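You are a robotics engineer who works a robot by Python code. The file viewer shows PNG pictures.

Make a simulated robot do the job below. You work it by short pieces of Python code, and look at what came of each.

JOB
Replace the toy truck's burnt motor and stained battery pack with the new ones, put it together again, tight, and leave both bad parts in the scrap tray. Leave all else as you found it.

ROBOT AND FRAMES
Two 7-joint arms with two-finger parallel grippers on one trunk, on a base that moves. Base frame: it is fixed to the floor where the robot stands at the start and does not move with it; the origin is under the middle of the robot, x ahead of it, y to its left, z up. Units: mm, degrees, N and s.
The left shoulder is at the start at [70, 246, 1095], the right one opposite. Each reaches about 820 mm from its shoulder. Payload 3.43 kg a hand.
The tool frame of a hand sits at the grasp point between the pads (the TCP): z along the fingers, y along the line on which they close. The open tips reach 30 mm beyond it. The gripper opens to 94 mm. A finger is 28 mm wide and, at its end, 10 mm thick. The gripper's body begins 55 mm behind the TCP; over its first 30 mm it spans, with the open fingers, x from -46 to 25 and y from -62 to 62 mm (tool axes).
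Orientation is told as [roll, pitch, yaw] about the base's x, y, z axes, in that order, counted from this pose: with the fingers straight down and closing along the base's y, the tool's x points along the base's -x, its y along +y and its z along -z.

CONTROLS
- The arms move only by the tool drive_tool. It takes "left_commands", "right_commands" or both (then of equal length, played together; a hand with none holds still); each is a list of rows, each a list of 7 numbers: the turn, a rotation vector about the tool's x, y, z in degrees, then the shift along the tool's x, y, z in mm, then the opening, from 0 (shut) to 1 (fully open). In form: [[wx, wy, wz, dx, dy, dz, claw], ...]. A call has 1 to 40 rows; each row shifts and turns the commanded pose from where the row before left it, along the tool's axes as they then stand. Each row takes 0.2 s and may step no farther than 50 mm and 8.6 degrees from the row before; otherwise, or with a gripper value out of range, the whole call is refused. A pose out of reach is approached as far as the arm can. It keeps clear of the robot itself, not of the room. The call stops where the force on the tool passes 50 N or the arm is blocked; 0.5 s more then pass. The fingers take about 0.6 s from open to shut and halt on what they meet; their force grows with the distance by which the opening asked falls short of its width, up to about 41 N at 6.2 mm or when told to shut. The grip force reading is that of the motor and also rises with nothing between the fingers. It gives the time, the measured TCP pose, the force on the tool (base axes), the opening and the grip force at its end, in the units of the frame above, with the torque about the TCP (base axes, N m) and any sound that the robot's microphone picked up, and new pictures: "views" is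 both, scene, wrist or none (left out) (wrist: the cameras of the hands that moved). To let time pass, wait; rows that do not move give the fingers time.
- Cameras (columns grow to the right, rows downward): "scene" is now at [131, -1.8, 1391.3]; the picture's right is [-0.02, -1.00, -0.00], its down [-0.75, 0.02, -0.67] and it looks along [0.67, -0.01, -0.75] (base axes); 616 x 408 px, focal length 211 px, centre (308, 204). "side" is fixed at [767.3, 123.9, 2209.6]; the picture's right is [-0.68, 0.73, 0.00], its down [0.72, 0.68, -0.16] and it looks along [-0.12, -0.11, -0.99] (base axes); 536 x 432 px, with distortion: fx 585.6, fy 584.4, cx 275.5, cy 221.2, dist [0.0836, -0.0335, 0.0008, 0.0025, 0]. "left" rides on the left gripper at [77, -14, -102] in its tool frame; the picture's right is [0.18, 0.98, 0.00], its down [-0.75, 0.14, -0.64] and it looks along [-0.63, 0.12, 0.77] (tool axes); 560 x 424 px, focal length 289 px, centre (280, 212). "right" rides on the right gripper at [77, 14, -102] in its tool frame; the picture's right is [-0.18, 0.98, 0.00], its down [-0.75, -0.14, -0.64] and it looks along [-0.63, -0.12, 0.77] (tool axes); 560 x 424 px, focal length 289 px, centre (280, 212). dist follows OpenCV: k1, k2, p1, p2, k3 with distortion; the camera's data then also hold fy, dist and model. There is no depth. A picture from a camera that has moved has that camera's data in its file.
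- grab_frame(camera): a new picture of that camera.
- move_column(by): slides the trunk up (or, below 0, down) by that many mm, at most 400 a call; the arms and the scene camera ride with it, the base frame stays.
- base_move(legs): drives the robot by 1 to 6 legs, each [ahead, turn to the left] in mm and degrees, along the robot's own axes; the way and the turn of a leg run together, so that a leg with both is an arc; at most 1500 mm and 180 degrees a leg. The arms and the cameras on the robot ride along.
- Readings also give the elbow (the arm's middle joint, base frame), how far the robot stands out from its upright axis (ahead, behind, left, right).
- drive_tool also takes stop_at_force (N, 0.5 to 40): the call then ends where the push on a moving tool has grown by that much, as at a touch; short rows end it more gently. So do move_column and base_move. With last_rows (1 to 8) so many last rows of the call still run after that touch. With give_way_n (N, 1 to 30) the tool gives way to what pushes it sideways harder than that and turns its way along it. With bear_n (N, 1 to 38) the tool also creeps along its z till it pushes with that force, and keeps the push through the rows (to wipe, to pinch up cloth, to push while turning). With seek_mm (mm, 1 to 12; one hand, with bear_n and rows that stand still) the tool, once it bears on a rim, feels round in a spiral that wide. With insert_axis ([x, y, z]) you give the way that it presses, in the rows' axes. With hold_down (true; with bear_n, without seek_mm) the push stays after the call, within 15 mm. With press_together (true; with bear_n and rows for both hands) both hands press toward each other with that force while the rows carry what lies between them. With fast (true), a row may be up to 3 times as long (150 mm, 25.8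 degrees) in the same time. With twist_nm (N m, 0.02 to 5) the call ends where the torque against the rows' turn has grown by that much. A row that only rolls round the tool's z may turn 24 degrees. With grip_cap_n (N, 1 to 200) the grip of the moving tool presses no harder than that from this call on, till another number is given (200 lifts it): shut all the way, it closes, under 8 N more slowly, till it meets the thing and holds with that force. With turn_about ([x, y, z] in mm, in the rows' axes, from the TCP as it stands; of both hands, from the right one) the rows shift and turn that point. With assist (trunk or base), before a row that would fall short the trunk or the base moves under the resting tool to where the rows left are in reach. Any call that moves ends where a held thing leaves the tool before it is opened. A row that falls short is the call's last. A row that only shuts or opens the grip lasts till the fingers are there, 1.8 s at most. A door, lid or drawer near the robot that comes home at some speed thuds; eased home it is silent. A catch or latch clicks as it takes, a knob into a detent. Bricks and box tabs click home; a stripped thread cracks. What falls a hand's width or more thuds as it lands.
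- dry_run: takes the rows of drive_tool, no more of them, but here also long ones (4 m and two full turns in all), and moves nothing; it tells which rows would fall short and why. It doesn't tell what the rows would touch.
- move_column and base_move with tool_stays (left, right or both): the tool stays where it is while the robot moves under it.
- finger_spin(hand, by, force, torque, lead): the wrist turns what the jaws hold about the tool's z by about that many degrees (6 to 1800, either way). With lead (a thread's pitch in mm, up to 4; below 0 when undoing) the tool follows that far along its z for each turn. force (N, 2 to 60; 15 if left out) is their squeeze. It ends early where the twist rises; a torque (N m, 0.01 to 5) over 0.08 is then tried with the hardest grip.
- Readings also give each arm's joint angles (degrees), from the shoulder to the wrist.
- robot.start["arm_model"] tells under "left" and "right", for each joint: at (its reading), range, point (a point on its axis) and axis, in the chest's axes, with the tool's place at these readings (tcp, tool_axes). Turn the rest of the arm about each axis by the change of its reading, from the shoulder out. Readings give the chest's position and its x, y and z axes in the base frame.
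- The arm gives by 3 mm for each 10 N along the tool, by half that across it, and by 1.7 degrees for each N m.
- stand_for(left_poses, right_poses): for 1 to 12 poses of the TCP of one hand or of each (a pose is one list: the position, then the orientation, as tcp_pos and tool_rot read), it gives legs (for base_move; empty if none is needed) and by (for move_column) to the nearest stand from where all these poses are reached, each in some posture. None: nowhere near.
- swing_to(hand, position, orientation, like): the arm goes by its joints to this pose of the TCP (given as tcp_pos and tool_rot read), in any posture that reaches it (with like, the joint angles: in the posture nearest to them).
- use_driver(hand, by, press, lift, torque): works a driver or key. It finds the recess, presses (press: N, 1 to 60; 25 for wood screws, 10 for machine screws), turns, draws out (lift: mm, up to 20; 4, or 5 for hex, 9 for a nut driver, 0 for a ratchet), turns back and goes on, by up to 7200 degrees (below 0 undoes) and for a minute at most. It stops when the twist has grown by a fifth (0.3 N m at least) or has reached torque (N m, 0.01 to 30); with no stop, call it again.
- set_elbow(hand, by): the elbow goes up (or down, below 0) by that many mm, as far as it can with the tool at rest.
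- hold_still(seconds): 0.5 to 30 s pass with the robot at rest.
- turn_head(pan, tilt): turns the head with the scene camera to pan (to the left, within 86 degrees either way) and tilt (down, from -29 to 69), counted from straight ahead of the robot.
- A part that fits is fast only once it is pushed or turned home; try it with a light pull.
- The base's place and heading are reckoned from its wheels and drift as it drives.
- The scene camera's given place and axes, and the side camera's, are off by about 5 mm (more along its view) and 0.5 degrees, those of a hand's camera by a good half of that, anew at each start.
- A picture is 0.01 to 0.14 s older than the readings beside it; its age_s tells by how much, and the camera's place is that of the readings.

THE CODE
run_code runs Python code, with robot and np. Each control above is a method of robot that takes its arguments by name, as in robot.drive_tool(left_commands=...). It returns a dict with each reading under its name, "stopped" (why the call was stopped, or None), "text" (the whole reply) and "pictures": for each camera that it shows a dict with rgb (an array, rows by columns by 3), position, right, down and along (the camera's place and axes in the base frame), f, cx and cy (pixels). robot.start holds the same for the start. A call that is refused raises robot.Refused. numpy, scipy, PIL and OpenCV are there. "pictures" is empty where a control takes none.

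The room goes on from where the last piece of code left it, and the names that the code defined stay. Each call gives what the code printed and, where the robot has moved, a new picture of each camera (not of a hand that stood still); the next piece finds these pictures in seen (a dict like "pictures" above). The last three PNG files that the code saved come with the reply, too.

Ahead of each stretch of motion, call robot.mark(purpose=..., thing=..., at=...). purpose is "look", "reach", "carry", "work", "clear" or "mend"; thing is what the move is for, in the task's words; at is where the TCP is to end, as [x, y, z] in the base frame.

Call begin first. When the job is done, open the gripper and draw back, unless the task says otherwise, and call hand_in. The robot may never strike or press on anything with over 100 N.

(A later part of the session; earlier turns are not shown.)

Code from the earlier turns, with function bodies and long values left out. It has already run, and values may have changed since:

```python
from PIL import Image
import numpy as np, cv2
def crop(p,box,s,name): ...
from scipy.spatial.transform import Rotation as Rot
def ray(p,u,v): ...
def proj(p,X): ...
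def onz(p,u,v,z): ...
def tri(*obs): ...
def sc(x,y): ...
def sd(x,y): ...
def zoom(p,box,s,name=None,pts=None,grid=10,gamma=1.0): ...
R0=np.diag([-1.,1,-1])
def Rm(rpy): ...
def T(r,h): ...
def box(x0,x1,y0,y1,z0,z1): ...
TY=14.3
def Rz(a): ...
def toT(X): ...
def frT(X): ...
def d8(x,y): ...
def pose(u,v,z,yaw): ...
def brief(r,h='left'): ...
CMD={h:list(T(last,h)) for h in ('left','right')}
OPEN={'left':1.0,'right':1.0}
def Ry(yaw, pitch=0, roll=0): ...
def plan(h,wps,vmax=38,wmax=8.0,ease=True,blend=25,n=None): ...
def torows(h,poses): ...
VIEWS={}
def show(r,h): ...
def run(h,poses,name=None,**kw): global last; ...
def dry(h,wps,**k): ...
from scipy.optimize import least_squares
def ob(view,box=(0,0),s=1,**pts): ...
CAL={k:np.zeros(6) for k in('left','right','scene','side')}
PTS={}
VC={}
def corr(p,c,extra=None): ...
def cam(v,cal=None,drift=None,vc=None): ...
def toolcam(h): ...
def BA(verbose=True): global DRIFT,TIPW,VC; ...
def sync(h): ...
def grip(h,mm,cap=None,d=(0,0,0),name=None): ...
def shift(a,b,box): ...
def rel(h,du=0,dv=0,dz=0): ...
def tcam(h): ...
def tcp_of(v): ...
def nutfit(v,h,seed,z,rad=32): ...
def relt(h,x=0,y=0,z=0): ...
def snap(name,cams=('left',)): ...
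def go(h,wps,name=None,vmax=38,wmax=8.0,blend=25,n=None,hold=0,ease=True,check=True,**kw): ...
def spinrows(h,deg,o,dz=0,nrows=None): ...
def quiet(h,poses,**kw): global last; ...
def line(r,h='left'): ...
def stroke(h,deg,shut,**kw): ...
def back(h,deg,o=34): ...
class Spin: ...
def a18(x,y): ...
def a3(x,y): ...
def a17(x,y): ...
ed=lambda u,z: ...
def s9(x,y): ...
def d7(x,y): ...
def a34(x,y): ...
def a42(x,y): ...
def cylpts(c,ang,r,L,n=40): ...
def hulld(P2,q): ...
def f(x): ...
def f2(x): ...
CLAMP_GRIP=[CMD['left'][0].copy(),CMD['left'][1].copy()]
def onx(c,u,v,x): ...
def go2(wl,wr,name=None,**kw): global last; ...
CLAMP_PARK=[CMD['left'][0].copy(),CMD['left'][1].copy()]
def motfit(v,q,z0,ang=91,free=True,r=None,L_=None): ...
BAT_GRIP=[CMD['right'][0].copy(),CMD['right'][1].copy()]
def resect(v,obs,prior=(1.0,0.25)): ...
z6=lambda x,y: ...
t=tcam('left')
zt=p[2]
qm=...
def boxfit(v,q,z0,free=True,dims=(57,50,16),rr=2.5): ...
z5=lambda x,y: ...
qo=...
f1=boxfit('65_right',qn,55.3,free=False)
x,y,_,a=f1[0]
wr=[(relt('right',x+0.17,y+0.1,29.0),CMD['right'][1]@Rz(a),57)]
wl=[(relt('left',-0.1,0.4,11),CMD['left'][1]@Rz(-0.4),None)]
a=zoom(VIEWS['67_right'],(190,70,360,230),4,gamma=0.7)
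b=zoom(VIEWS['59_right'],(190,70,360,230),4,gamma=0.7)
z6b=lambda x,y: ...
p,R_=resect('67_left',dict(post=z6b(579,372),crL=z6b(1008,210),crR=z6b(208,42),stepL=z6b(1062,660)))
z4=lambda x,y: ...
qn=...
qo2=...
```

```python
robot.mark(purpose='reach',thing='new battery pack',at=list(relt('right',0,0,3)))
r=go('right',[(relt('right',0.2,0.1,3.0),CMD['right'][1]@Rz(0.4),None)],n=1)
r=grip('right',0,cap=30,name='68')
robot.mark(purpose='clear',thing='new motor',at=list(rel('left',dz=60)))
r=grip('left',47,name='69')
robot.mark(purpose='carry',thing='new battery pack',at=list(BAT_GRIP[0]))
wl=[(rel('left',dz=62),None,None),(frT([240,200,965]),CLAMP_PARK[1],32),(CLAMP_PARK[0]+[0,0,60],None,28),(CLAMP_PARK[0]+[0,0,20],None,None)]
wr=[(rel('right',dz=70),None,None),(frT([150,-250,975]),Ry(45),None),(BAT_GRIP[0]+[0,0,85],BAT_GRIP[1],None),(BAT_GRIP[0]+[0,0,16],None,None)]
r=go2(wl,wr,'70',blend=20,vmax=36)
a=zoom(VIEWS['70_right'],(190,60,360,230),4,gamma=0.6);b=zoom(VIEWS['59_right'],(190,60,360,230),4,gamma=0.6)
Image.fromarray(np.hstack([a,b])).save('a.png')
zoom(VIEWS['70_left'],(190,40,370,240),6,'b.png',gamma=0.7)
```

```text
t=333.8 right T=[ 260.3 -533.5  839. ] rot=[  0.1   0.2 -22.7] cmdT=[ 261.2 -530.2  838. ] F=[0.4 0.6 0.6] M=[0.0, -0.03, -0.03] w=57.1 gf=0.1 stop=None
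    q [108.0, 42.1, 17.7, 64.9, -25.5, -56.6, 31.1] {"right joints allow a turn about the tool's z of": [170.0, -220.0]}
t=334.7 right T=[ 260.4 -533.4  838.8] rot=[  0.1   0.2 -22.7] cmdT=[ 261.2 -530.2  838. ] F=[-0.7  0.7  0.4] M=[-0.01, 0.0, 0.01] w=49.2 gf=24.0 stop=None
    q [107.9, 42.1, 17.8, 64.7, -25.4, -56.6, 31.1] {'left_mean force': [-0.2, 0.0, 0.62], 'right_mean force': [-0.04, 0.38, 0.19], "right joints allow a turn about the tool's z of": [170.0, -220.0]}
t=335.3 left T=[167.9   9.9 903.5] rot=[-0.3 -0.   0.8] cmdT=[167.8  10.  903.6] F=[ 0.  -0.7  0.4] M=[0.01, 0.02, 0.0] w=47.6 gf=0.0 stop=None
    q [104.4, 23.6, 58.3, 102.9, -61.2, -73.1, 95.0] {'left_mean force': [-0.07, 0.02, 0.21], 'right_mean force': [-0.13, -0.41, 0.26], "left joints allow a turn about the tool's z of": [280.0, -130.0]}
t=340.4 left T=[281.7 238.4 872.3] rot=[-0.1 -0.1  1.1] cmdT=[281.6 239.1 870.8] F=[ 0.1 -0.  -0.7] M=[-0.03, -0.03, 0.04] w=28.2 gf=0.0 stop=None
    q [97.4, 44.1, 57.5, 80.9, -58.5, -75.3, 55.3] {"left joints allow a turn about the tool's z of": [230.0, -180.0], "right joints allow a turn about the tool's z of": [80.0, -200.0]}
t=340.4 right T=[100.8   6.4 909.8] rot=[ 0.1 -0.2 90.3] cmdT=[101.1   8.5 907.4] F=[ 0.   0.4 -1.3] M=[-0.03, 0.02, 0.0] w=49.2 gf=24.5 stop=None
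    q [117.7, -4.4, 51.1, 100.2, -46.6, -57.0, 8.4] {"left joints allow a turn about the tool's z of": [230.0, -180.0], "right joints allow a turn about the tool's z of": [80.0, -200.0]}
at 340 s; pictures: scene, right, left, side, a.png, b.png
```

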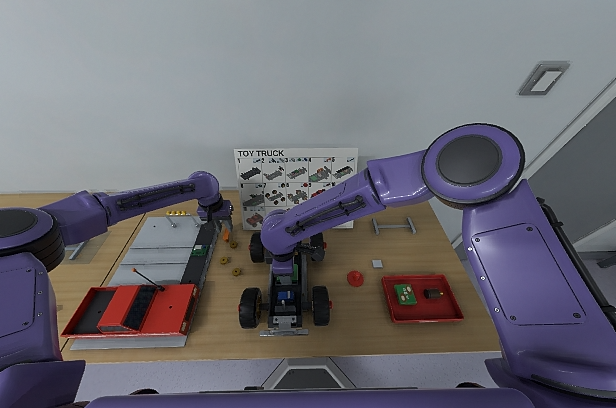

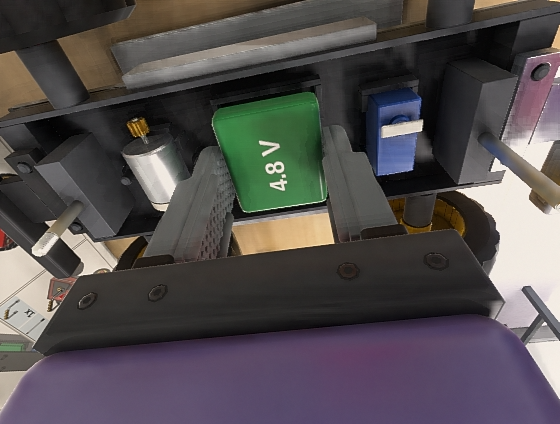

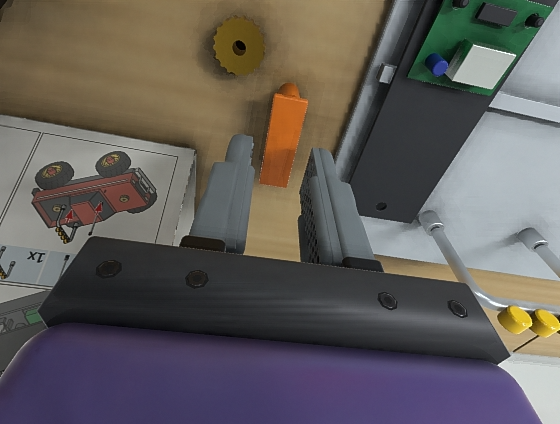

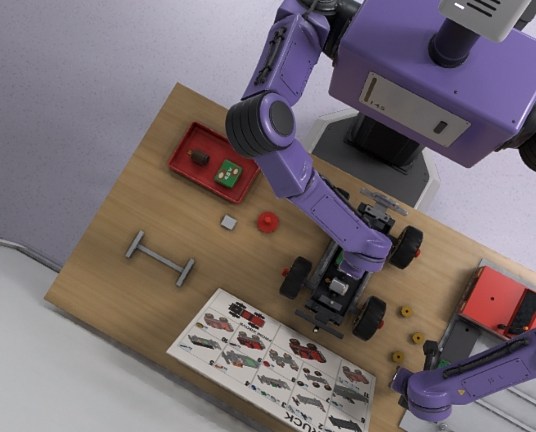

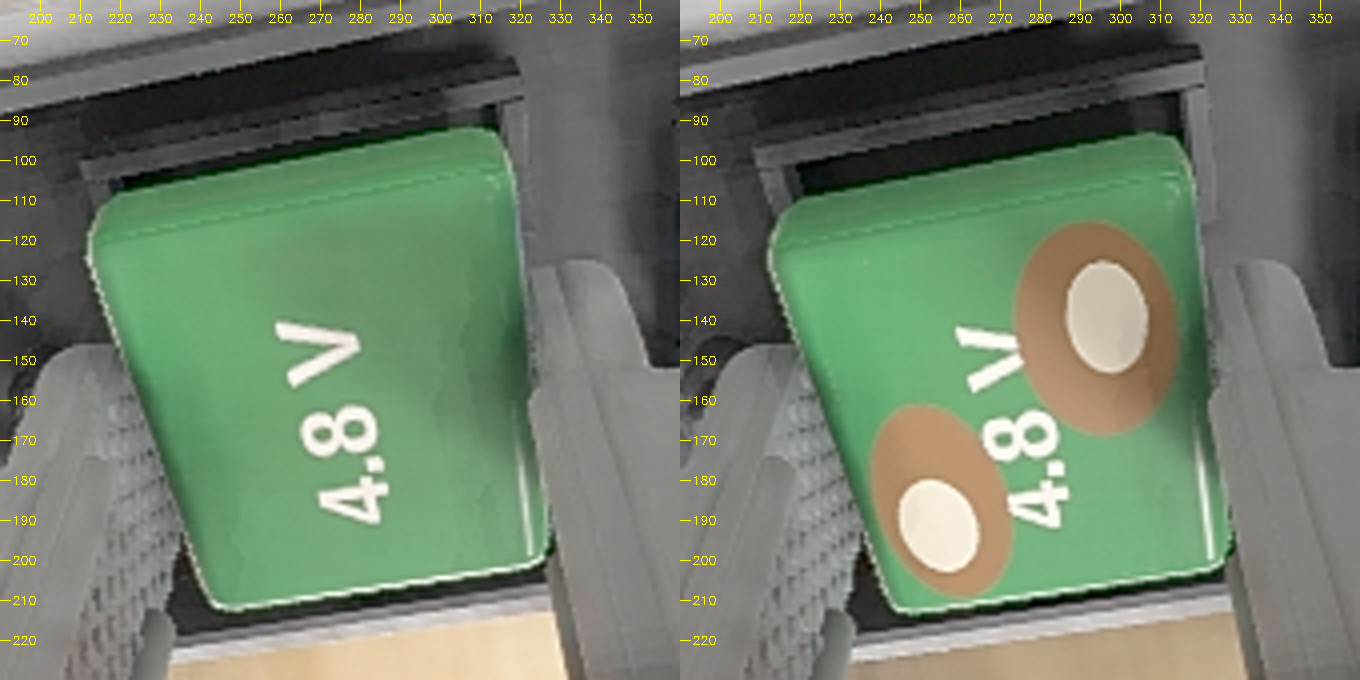

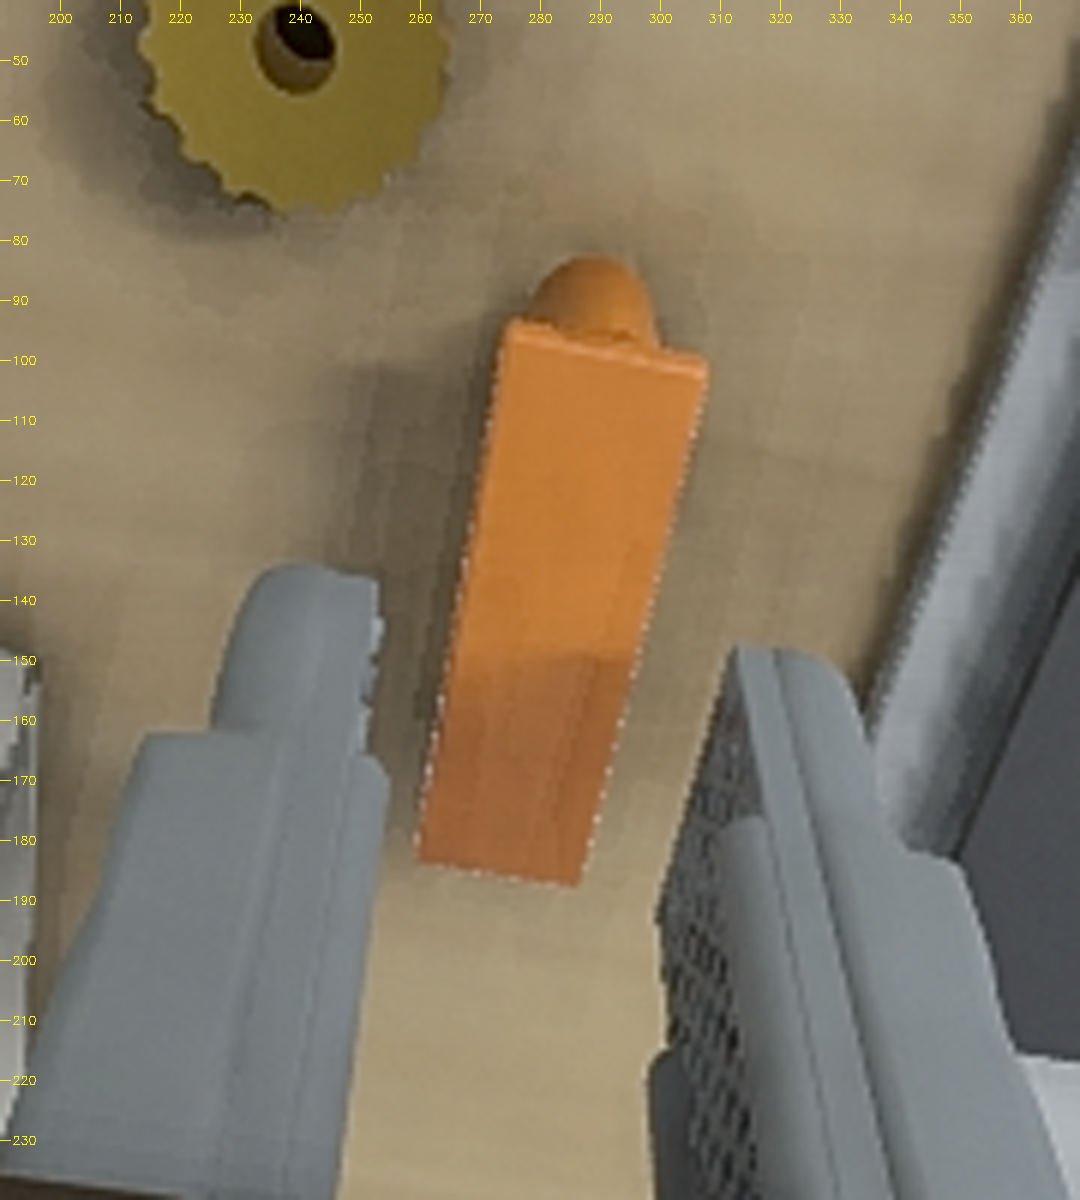

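```python
def track(a,b,uv,w=11,guess=(0,0)):
    A=cv2.cvtColor(a['rgb'],cv2.COLOR_RGB2GRAY).astype(np.float32);B=cv2.cvtColor(b['rgb'],cv2.COLOR_RGB2GRAY).astype(np.float32)
    x0,y0=int(round(uv[0]))-w,int(round(uv[1]))-w;x0=max(x0,0);y0=max(y0,0);Tm=A[y0:y0+2*w,x0:x0+2*w]
    m=12;sx,sy=max(0,int(x0+guess[0])-m),max(0,int(y0+guess[1])-m)
    C=cv2.matchTemplate(B[sy:sy+2*w+2*m,sx:sx+2*w+2*m],Tm,cv2.TM_CCOEFF_NORMED);_,cc,_,(i,j)=cv2.minMaxLoc(C)
    W=np.array([[1,0,sx+i],[0,1,sy+j]],np.float32)
    try: cc,W=cv2.findTransformECC(Tm,B,W,cv2.MOTION_TRANSLATION,(3,60,1e-4),None,1)
    except cv2.error: pass
    return np.array([W[0,2]-x0,W[1,2]-y0]),cc
def relpose(va,vb,feats,rot=0.3,w=11,guess=(0,0),mincc=0.8):
    """feats: (u,v,tool depth) in view a. Gives the rigid shift of these things in the tool frame, from a to b."""
    t=tcam(va.split('_')[-1]);X=[];U=[];info=[]
    for u,v,z in feats:
        d,cc=track(VIEWS[va],VIEWS[vb],(u,v),w,guess);info.append((u,v,np.round(d,1).tolist(),round(cc,2)))
        if cc>mincc: X.append(onz(t,u,v,z));U.append(np.array([u,v])+d)
    X=np.array(X);U=np.array(U)
    f=lambda x:np.r_[(proj(t,Rot.from_rotvec(x[3:],degrees=True).apply(X)+x[:3])-U).ravel()/0.3,x[3:5]/rot,x[5]/3]
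    s=least_squares(f,np.zeros(6),loss='soft_l1');print(info);print(' shift',np.round(s.x,2).tolist(),'res px',np.round(s.fun[:-3]*0.3,1))
    return s.x
xs=relpose('59_right','70_right',[(320,76,47),(210,97,47),(378,14,45),(119,70,45),(426,118,27),(373,92,32),(548,68,32),(495,60,23),(17,168,32),(36,245,-11),(366,84,47)])
xb=relpose('59_right','70_right',[(268,148,24),(276,168,24),(280,186,24),(247,209,25),(312,97,36),(216,117,30)],w=8,mincc=0.6)
```

```text
[(320, 76, [-0.6000000238418579, 3.5999999046325684], 0.95), (210, 97, [1.7000000476837158, 2.299999952316284], 0.63), (378, 14, [-2.700000047683716, 4.900000095367432], 0.96), (119, 70, [3.5999999046325684, 4.400000095367432], 0.91), (426, 118, [-3.0, 2.299999952316284], 0.99), (373, 92, [-1.5, 3.0999999046325684], 0.86), (548, 68, [-6.599999904632568, 3.5999999046325684], 0.94), (495, 60, [-4.0, 4.0], 0.97), (17, 168, [5.5, 2.299999952316284], 0.9), (36, 245, [7.099999904632568, 0.800000011920929], 0.97), (366, 84, [-1.7000000476837158, 3.0], 0.89)]
 shift [-2.32, -0.06, 2.22, 0.15, 0.19, -0.15] res px [-0.  -0.2  0.5  0.3  0.1 -0.   0.  -0.1 -0.3  0.1  0.2 -0.3 -1.4  0.2  0.1  0.1 -0.2  0.   0.1 -0.1]
[(268, 148, [-0.20000000298023224, -1.399999976158142], 0.93), (276, 168, [-0.30000001192092896, -1.2999999523162842], 0.98), (280, 186, [-0.20000000298023224, -1.100000023841858], 0.98), (247, 209, [-0.30000001192092896, -0.699999988079071], 0.91), (312, 97, [-0.30000001192092896, -1.600000023841858], 0.92), (216, 117, [-0.20000000298023224, -1.600000023841858], 0.96)]
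 shift [0.77, 0.06, 0.03, 0.08, -0.16, -0.01] res px [-0.1  0.   0.   0.   0.  -0.   0.  -0.2  0.1  0.  -0.2  0.1]
at 340 s; pictures: none, as the robot has not moved
```

```python
t=tcam('left')
def rectfit(h,px,z0,dims=(57.0,18.0),free=True):
    t=tcam(h);M=np.array([[1,-1,0],[1,1,0],[-1,1,0],[-1,-1,0]])*[dims[0]/2,dims[1]/2,0]
    ok=[i for i,p in enumerate(px) if p is not None]
    s=least_squares(lambda x:np.r_[(proj(t,M[ok]@Rz(x[3]).T+x[:3])-np.array([px[i] for i in ok])).ravel(),(x[2]-z0)*(0.01 if free else 5)],[0,0,z0,0]);return np.round(s.x,2).tolist(),round(float(np.std(s.fun)),2)
print('44',rectfit('left',[z6b(472,308),z6b(709,347),z6b(565,918),None],27))
print('48',rectfit('left',[z6(478,428),z6(710,465),z6(564,1032),None],27))
fc=rectfit('left',[z6(506,319),z6(711,359),z6(581,888),z6(415,862)],48);print('70',fc)
print('42',rectfit('left',[(160+x/5,y/5) for x,y in((568,423),(728,457),(627,885),(491,860))],64))
```

```text
44 ([0.28, -0.23, 26.87, -0.56], 0.16)
48 ([-0.24, 0.02, 28.55, -0.24], 0.28)
70 ([0.29, 1.9, 52.53, -0.32], 0.07)
42 ([0.71, 0.99, 64.95, 0.14], 0.28)
at 340 s; pictures: none, as the robot has not moved
```

```python
wr=[(relt('right',-3.1,-0.1,3),CMD['right'][1]@Rz(-0.15),None),(relt('right',-3.1,-0.1,7),None,None)]
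wl=[(relt('left',0.3,1.9,23.5),None,25)]
r=go2(wl,wr,'71',vmax=10,blend=2)
r=go('right',[(relt('right',0,0,16),None,None)],'72',n=10,ease=False,stop_at_force=3)
xs=relpose('58_right','72_right',[(324,87,31),(203,110,31),(388,24,29),(108,80,29),(438,140,11),(370,100,31),(505,70,7),(30,175,7),(113,147,34)])
xb=relpose('58_right','72_right',[(268,148,24),(276,168,24),(280,186,24),(247,209,25)],w=8,mincc=0.6)
snap('72',('left',))
xc=relpose('49_left','72_left',[(271,114,27),(305,119,27),(282,209,27),(286,99,50)],w=7,mincc=0.6)
zoom(VIEWS['72_right'],(170,40,390,260),5,'a.png',gamma=0.6)
zoom(VIEWS['72_left'],(190,60,370,240),6,'b.png',gamma=0.7)
```

```text
t=341.8 left T=[282.2 241.1 849.5] rot=[-0.1 -0.1  1. ] cmdT=[281.2 241.  847.3] F=[ 0.6 -0.2  0. ] M=[-0.01, 0.0, 0.0] w=25.0 gf=0.1 stop=None
    q [94.9, 43.1, 56.6, 79.0, -59.8, -72.0, 53.6] {"left joints allow a turn about the tool's z of": [230.0, -180.0], "right joints allow a turn about the tool's z of": [80.0, -200.0]}
t=341.8 right T=[101.   10.2 903.7] rot=[ 0.2 -0.2 90.3] cmdT=[101.2  11.6 900.4] F=[-0.5  1.  -0.5] M=[0.0, 0.02, 0.0] w=49.2 gf=24.5 stop=None
    q [116.8, -5.4, 50.6, 99.0, -47.0, -56.5, 8.3] {"left joints allow a turn about the tool's z of": [230.0, -180.0], "right joints allow a turn about the tool's z of": [80.0, -200.0]}
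t=344.2 right T=[100.9  10.  892.5] rot=[ 0.1  0.  90.1] cmdT=[100.9  10.  892.5] F=[-1.1 -0.1  0.5] M=[-0.04, 0.01, -0.07] w=49.2 gf=24.5 stop=stopped in row 9 (right hand): the force on the tool changed by as much as was asked; the commanded pose now lies on the row's line, as far along as the tool got
    q [115.9, -6.3, 49.6, 98.4, -47.8, -55.3, 8.3] {"right joints allow a turn about the tool's z of": [70.0, -200.0], 'stopped in row 9 (right hand)': "the force on the tool changed by as much as was asked; the commanded pose now lies on the row's line, as far along as the tool got"}
[(324, 87, [0.20000000298023224, -3.200000047683716], 0.97), (203, 110, [-0.20000000298023224, -2.299999952316284], 0.92), (388, 24, [0.800000011920929, -4.699999809265137], 0.97), (108, 80, [-0.5, -2.0999999046325684], 0.92), (438, 140, [1.5, -3.5999999046325684], 0.98), (370, 100, [0.699999988079071, -3.5], 0.91), (505, 70, [-2.200000047683716, -5.900000095367432], 0.98), (30, 175, [-0.6000000238418579, -1.2999999523162842], 0.99), (113, 147, [-9.0, -13.699999809265137], 0.44)]
 shift [1.22, 0.52, 0.11, 0.16, -0.21, -0.3] res px [ 0.1 -0.1  0.1 -0.  -0.5  0.1 -0.1 -0.1 -0.1 -0.4 -0.1  0.   3.9  0.2  0.1  0. ]
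[(268, 148, [-0.20000000298023224, -1.399999976158142], 0.92), (276, 168, [-0.30000001192092896, -1.2000000476837158], 0.98), (280, 186, [-0.20000000298023224, -1.100000023841858], 0.98), (247, 209, [-0.30000001192092896, -0.8999999761581421], 0.92)]
 shift [0.79, 0.06, -0.14, 0.01, -0.02, 0.06] res px [-0.1  0.   0.1  0.   0.  -0.  -0.  -0. ]
[(271, 114, [-2.200000047683716, -1.2999999523162842], 0.98), (305, 119, [-1.2000000476837158, -1.2000000476837158], 0.91), (282, 209, [-1.399999976158142, -0.6000000238418579], 0.96), (286, 99, [-1.399999976158142, -1.5], 0.96)]
 shift [0.69, -0.97, -0.77, -0.02, 0.19, 0.05] res px [ 0.3 -0.1 -0.2 -0.1  0.   0.1 -0.1  0.1]
at 344 s; pictures: scene, right, left, side, a.png, b.png
```

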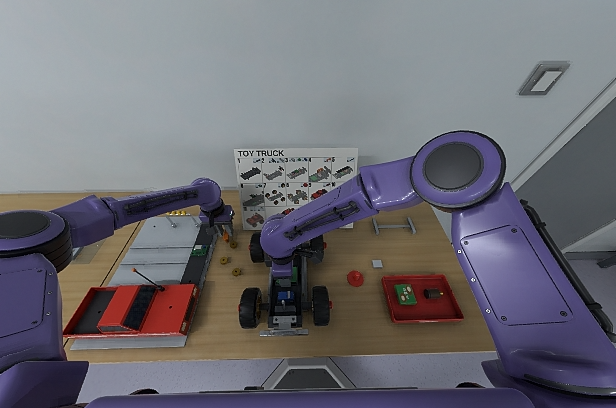

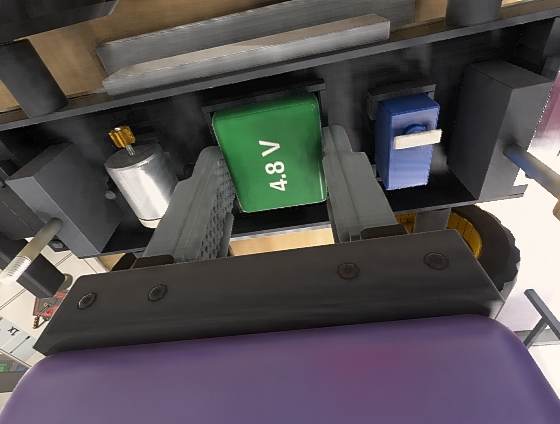

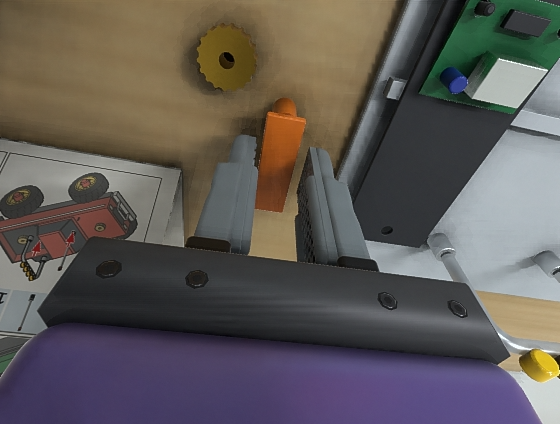

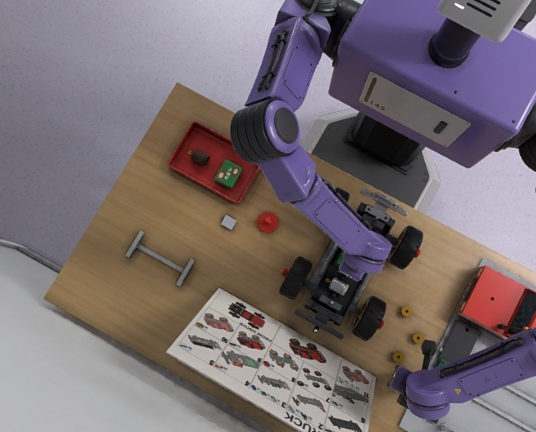

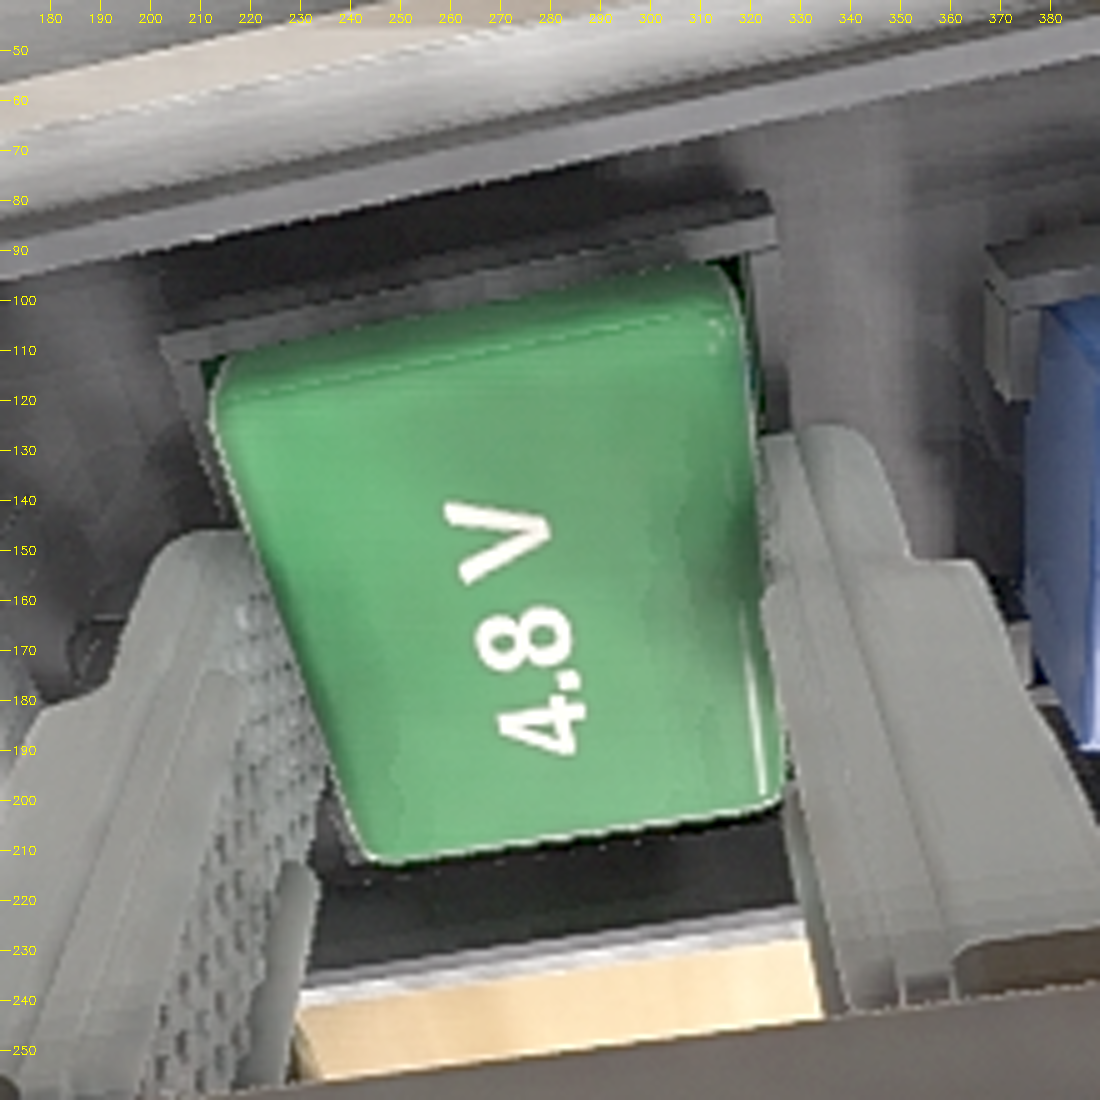

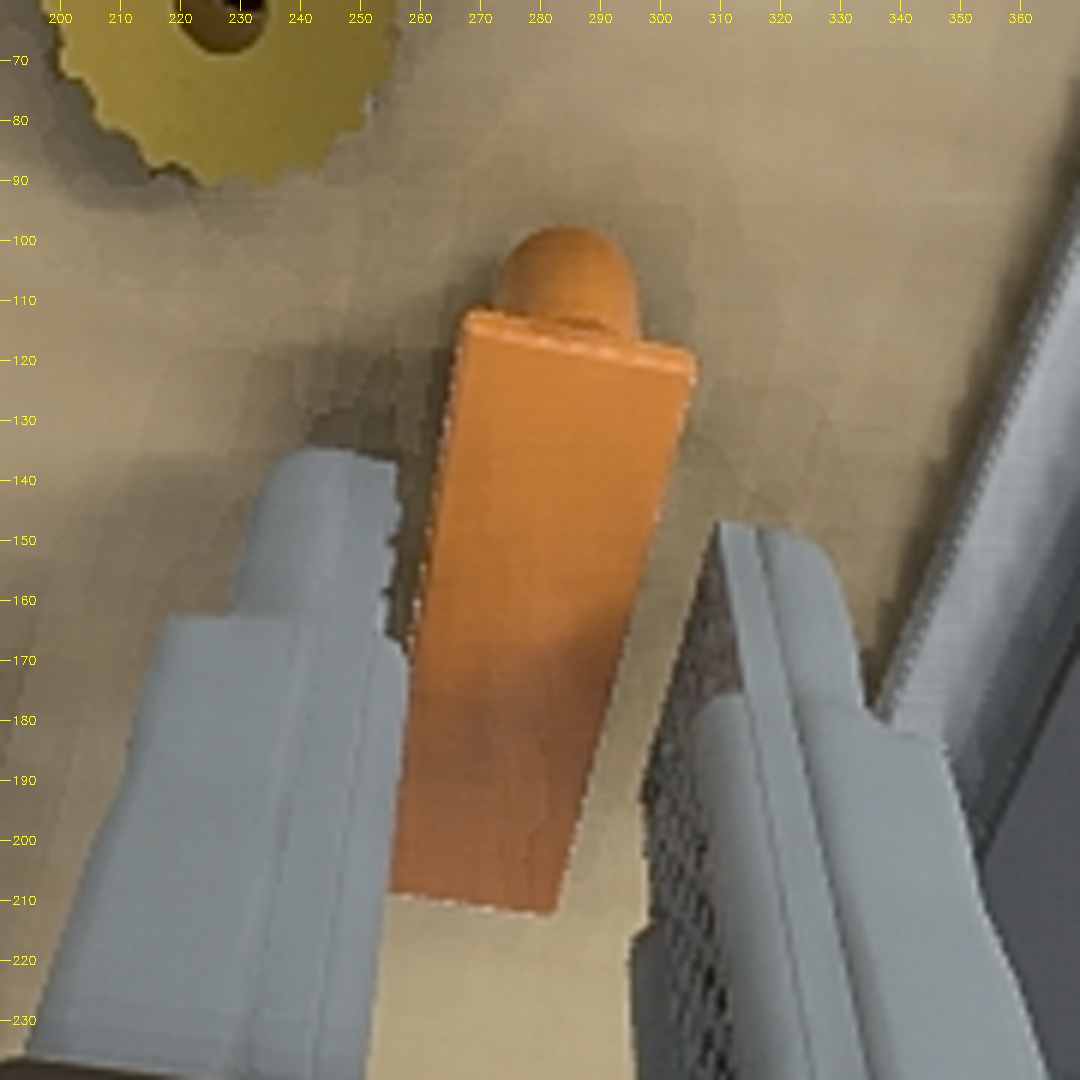

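```python
robot.mark(purpose='reach',thing='motor clamp',at=list(relt('left',0.5,-1.0,-0.5)))
p=relt('left',0.5,-1.0,-0.5)
r=run('left',[(p,CMD['left'][1],OPEN['left'])]*2+[(p,CMD['left'][1],0)],'73',grip_cap_n=35)
xc=relpose('45_left','73_left',[(271,114,27),(305,119,27),(282,209,27),(286,99,50)],w=7,mincc=0.5)
robot.mark(purpose='clear',thing='new battery pack',at=list(frT([130,-430,1040])))
r=grip('right',58,name='74')
zoom(VIEWS['73_left'],(190,60,370,240),6,'b.png',gamma=0.7)
```

```text
t=345.4 left T=[281.3 239.6 851.1] rot=[-0.1 -0.1  1. ] cmdT=[280.7 239.9 847.8] F=[-0.5 -0.5  0.3] M=[0.04, 0.02, -0.01] w=17.1 gf=28.2 stop=None
    q [95.0, 43.0, 56.5, 79.1, -59.7, -72.0, 53.7] {'left_mean force': [0.06, -0.24, 0.12], 'right_mean force': [-0.11, -0.15, 0.95], "left joints allow a turn about the tool's z of": [230.0, -180.0]}
[(271, 114, [0.20000000298023224, 1.600000023841858], 0.95), (305, 119, [-0.20000000298023224, 1.100000023841858], 0.83), (282, 209, [0.800000011920929, 10.5], 0.5), (286, 99, [3.700000047683716, 4.199999809265137], 0.79)]
 shift [4.37, -0.43, -10.13, -0.57, -3.78, -0.06] res px [-0.1  0.   2.6  0.9  0.  -0.2 -2.9 -0.4]
t=346.0 right T=[101.   10.2 892.4] rot=[ 0.1  0.  90.2] cmdT=[100.9  10.  892.5] F=[-0.1  0.2  0.3] M=[0.0, 0.01, -0.02] w=58.3 gf=0.2 stop=None
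    q [115.8, -6.4, 49.6, 98.3, -47.8, -55.3, 8.2] {'left_mean force': [-0.32, 0.32, -0.15], 'right_mean force': [-0.13, -0.06, 0.39], "right joints allow a turn about the tool's z of": [70.0, -200.0]}
at 346 s; pictures: scene, right, left, side, b.png
```

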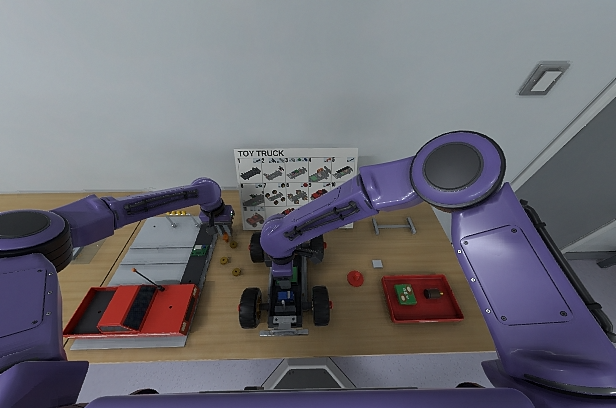

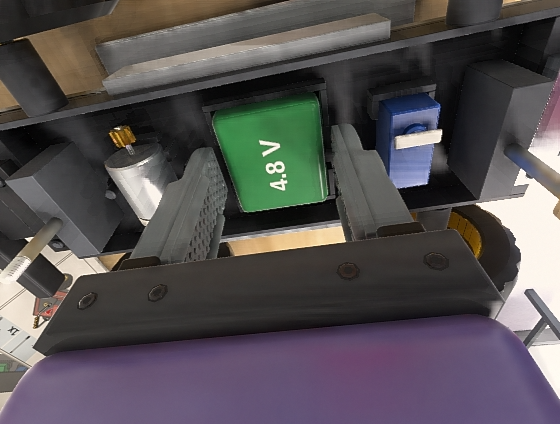

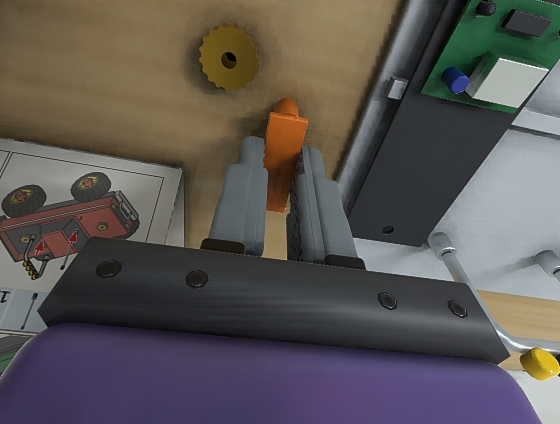

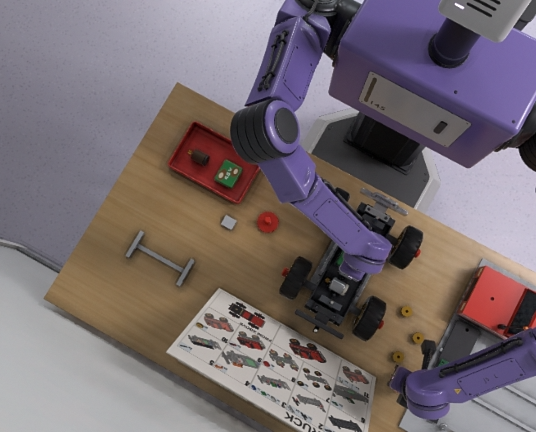

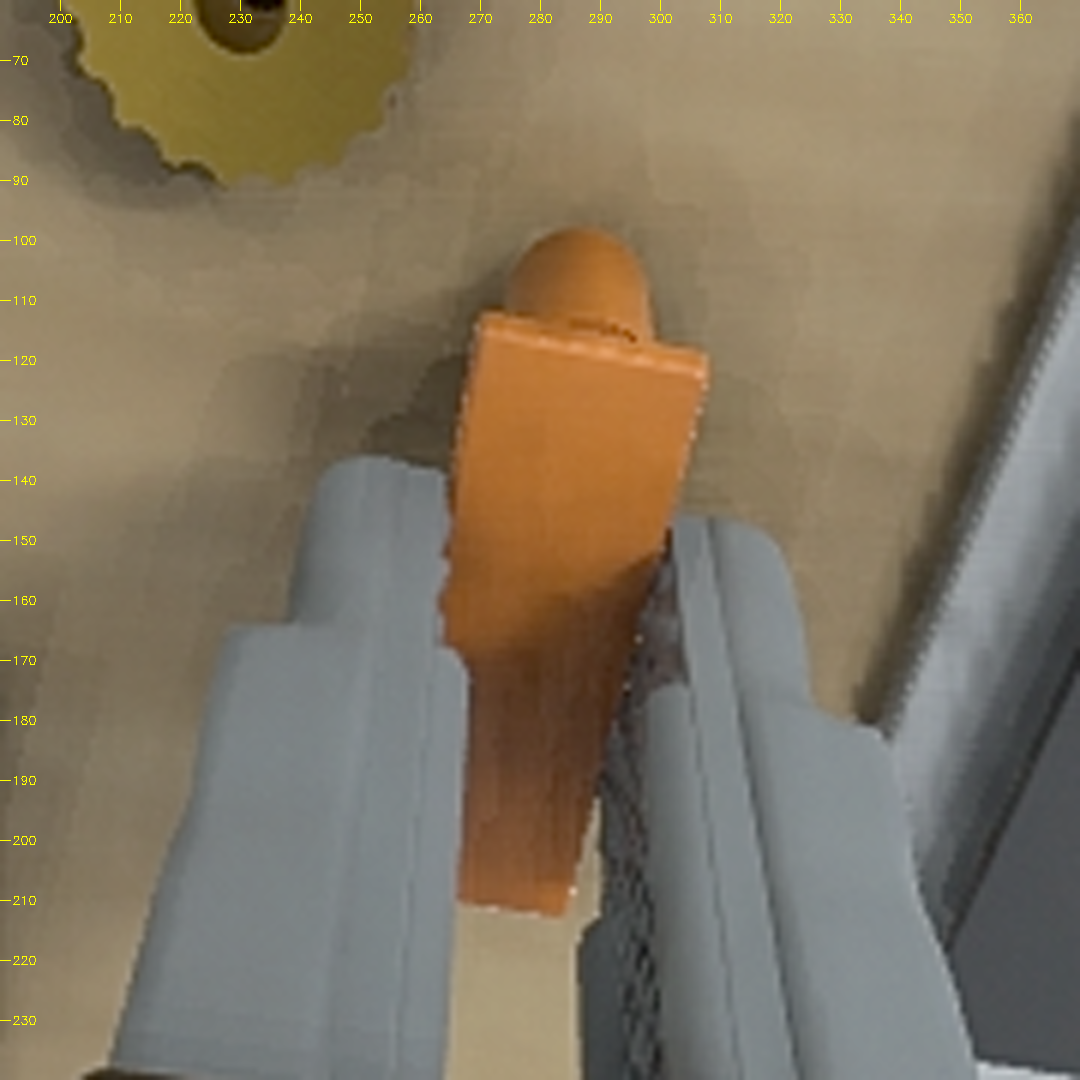

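```python
robot.mark(purpose='carry',thing='motor clamp',at=list(CLAMP_GRIP[0]))
wl=[(rel('left',dz=70),None,None),(frT([235,180,975]),None,None),(CLAMP_GRIP[0]+[0,0,66],CLAMP_GRIP[1],None),(CLAMP_GRIP[0]+[0,0,28],None,None)]
wr=[(rel('right',dz=75),None,None),(frT([115,-220,1010]),Ry(50),80),(frT([130,-450,1040]),Ry(0),94)]
r=go2(wl,wr,'75',blend=20,vmax=34)
xs=relpose('46_left','75_left',[(346,72,81),(235,48,81),(355,139,79),(197,108,79),(286,85,84),(313,66,81),(270,55,81),(492,105,130),(513,160,130),(204,206,82),(167,148,92),(350,171,92)],w=8)
a=zoom(VIEWS['75_left'],(220,40,360,220),5,gamma=0.55);b=zoom(VIEWS['46_left'],(220,40,360,220),5,gamma=0.55)
Image.fromarray(np.hstack([a,b])).save('a.png')
```

```text
t=350.2 left T=[169.1  10.  942.2] rot=[ 0.  -0.1  1. ] cmdT=[169.6   9.3 940.3] F=[-0.3 -0.7  0.1] M=[-0.03, 0.01, -0.02] w=17.1 gf=28.2 stop=None
    q [110.0, 24.1, 58.7, 104.4, -55.5, -75.6, 94.7] {"left joints allow a turn about the tool's z of": [290.0, -130.0], "right joints allow a turn about the tool's z of": [210.0, -190.0]}
t=350.2 right T=[ 131.6 -451.8 1038.8] rot=[0.4 0.1 0.2] cmdT=[ 130. -450. 1040.] F=[-1.  -0.4  0.2] M=[0.05, -0.0, 0.01] w=92.2 gf=0.2 stop=None
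    q [169.5, 36.0, -11.0, 115.4, -24.8, -62.0, 24.1] {"left joints allow a turn about the tool's z of": [290.0, -130.0], "right joints allow a turn about the tool's z of": [210.0, -190.0]}
[(346, 72, [0.4000000059604645, -1.600000023841858], 0.93), (235, 48, [0.20000000298023224, -1.5], 0.91), (355, 139, [0.10000000149011612, -1.399999976158142], 0.99), (197, 108, [0.6000000238418579, -1.100000023841858], 0.99), (286, 85, [0.30000001192092896, -1.5], 0.9), (313, 66, [1.7999999523162842, -0.10000000149011612], 0.94), (270, 55, [-1.399999976158142, -0.8999999761581421], 0.94), (492, 105, [0.4000000059604645, -1.899999976158142], 0.99), (513, 160, [0.30000001192092896, -1.7999999523162842], 0.99), (204, 206, [0.800000011920929, -1.5], 0.95), (167, 148, [1.0, -3.200000047683716], 0.91), (350, 171, [0.4000000059604645, -1.7000000476837158], 0.92)]
 shift [-0.05, 0.18, 1.08, 0.01, 0.41, -0.1] res px [-0.1  0.2  0.2  0.3  0.1 -0.1  0.  -0.1  0.   0.1 -1.6 -1.3  1.8 -0.4  0.1  0.1  0.  -0.  -0.  -0.1 -0.2  1.8 -0.2  0. ]
at 350 s; pictures: scene, right, left, side, a.png
```

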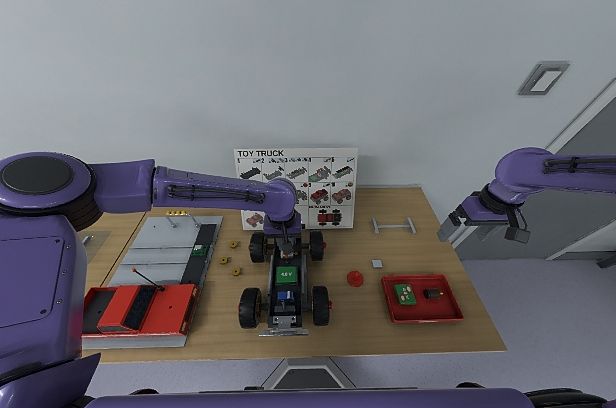

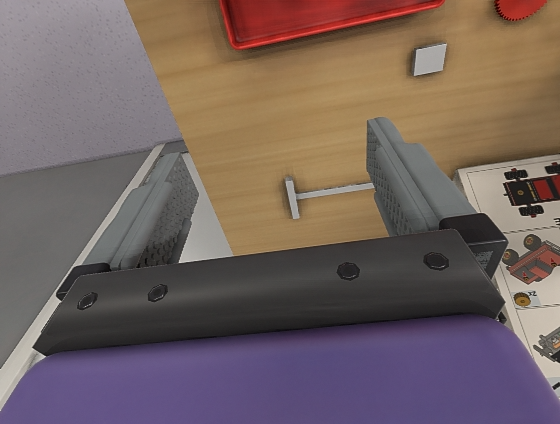

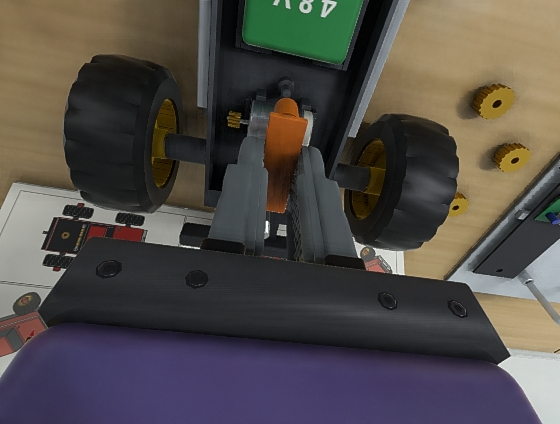

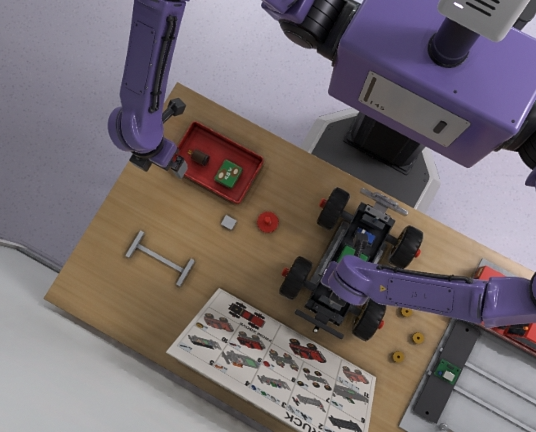

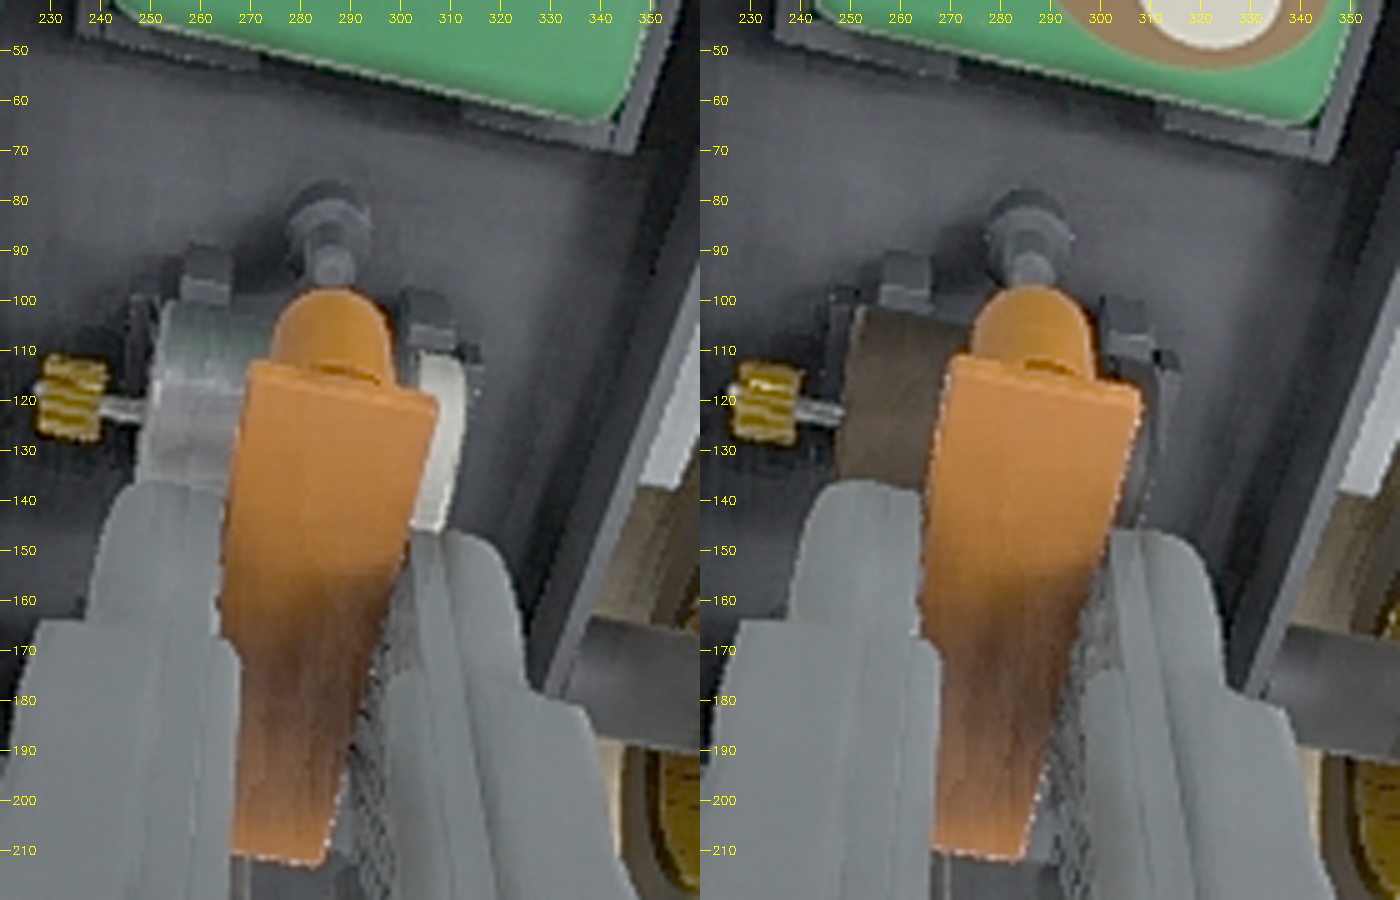

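```python
Rn=CMD['left'][1]@Rot.from_rotvec([0,0.3,-0.4],degrees=True).as_matrix()
p=relt('left',0.5,-0.1,0)+[0,0,-16]
r=go('left',[(p,Rn,None)],vmax=8)
r=go('left',[(rel('left',dz=-20),None,None)],'76',n=14,ease=False,stop_at_force=3)
F45=[(353,88,50),(226,64,50),(363,162,48),(190,127,48),(317,82,50),(518,122,99),(536,180,99),(196,233,51),(150,170,61),(360,203,61),(258,115,45)]
xs=relpose('45_left','76_left',F45,w=8)
a=zoom(VIEWS['76_left'],(210,60,350,230),5,gamma=0.55);b=zoom(VIEWS['45_left'],(210,60,350,230),5,gamma=0.55)
Image.fromarray(np.hstack([a,b])).save('a.png')
```

```text
t=351.6 left T=[167.7  10.1 926. ] rot=[0.  0.  1.5] cmdT=[169.2   9.2 924.3] F=[0.8 0.1 0.4] M=[-0.01, 0.0, 0.0] w=17.1 gf=28.0 stop=None
    q [108.6, 23.3, 57.5, 103.7, -57.4, -73.5, 95.0] {"left joints allow a turn about the tool's z of": [280.0, -130.0]}
t=354.7 left T=[168.9   9.2 912.5] rot=[0.  0.  1.5] cmdT=[168.9   9.2 912.5] F=[0.  0.8 1.1] M=[0.04, -0.01, -0.05] w=17.1 gf=28.0 stop=stopped in row 13 (left hand): the force on the tool changed by as much as was asked; the commanded pose now lies on the row's line, as far along as the tool got
    q [106.4, 23.0, 57.4, 103.0, -59.6, -72.7, 95.2] {"left joints allow a turn about the tool's z of": [280.0, -130.0], 'stopped in row 13 (left hand)': "the force on the tool changed by as much as was asked; the commanded pose now lies on the row's line, as far along as the tool got"}
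[(353, 88, [1.399999976158142, 0.30000001192092896], 0.93), (226, 64, [1.7000000476837158, -0.8999999761581421], 0.96), (363, 162, [0.6000000238418579, 0.10000000149011612], 0.99), (190, 127, [1.399999976158142, -1.100000023841858], 0.97), (317, 82, [5.400000095367432, 1.899999976158142], 0.91), (518, 122, [-0.10000000149011612, 1.399999976158142], 0.99), (536, 180, [-0.800000011920929, 1.2999999523162842], 0.99), (196, 233, [0.5, -1.2000000476837158], 0.97), (150, 170, [1.100000023841858, -2.700000047683716], 0.94), (360, 203, [0.6000000238418579, -0.6000000238418579], 0.91), (258, 115, [1.399999976158142, -0.8999999761581421], 0.72)]
 shift [-0.08, 0.56, 0.66, -0.1, 0.24, 0.44] res px [ 0.1 -0.   0.5  0.2  0.1  0.   0.2 -0.1 -3.6 -1.8  0.1 -0.1 -0.  -0.  -0.1 -0.3 -0.1  1.  -0.5  0.5]
at 355 s; pictures: scene, left, side, a.png
```

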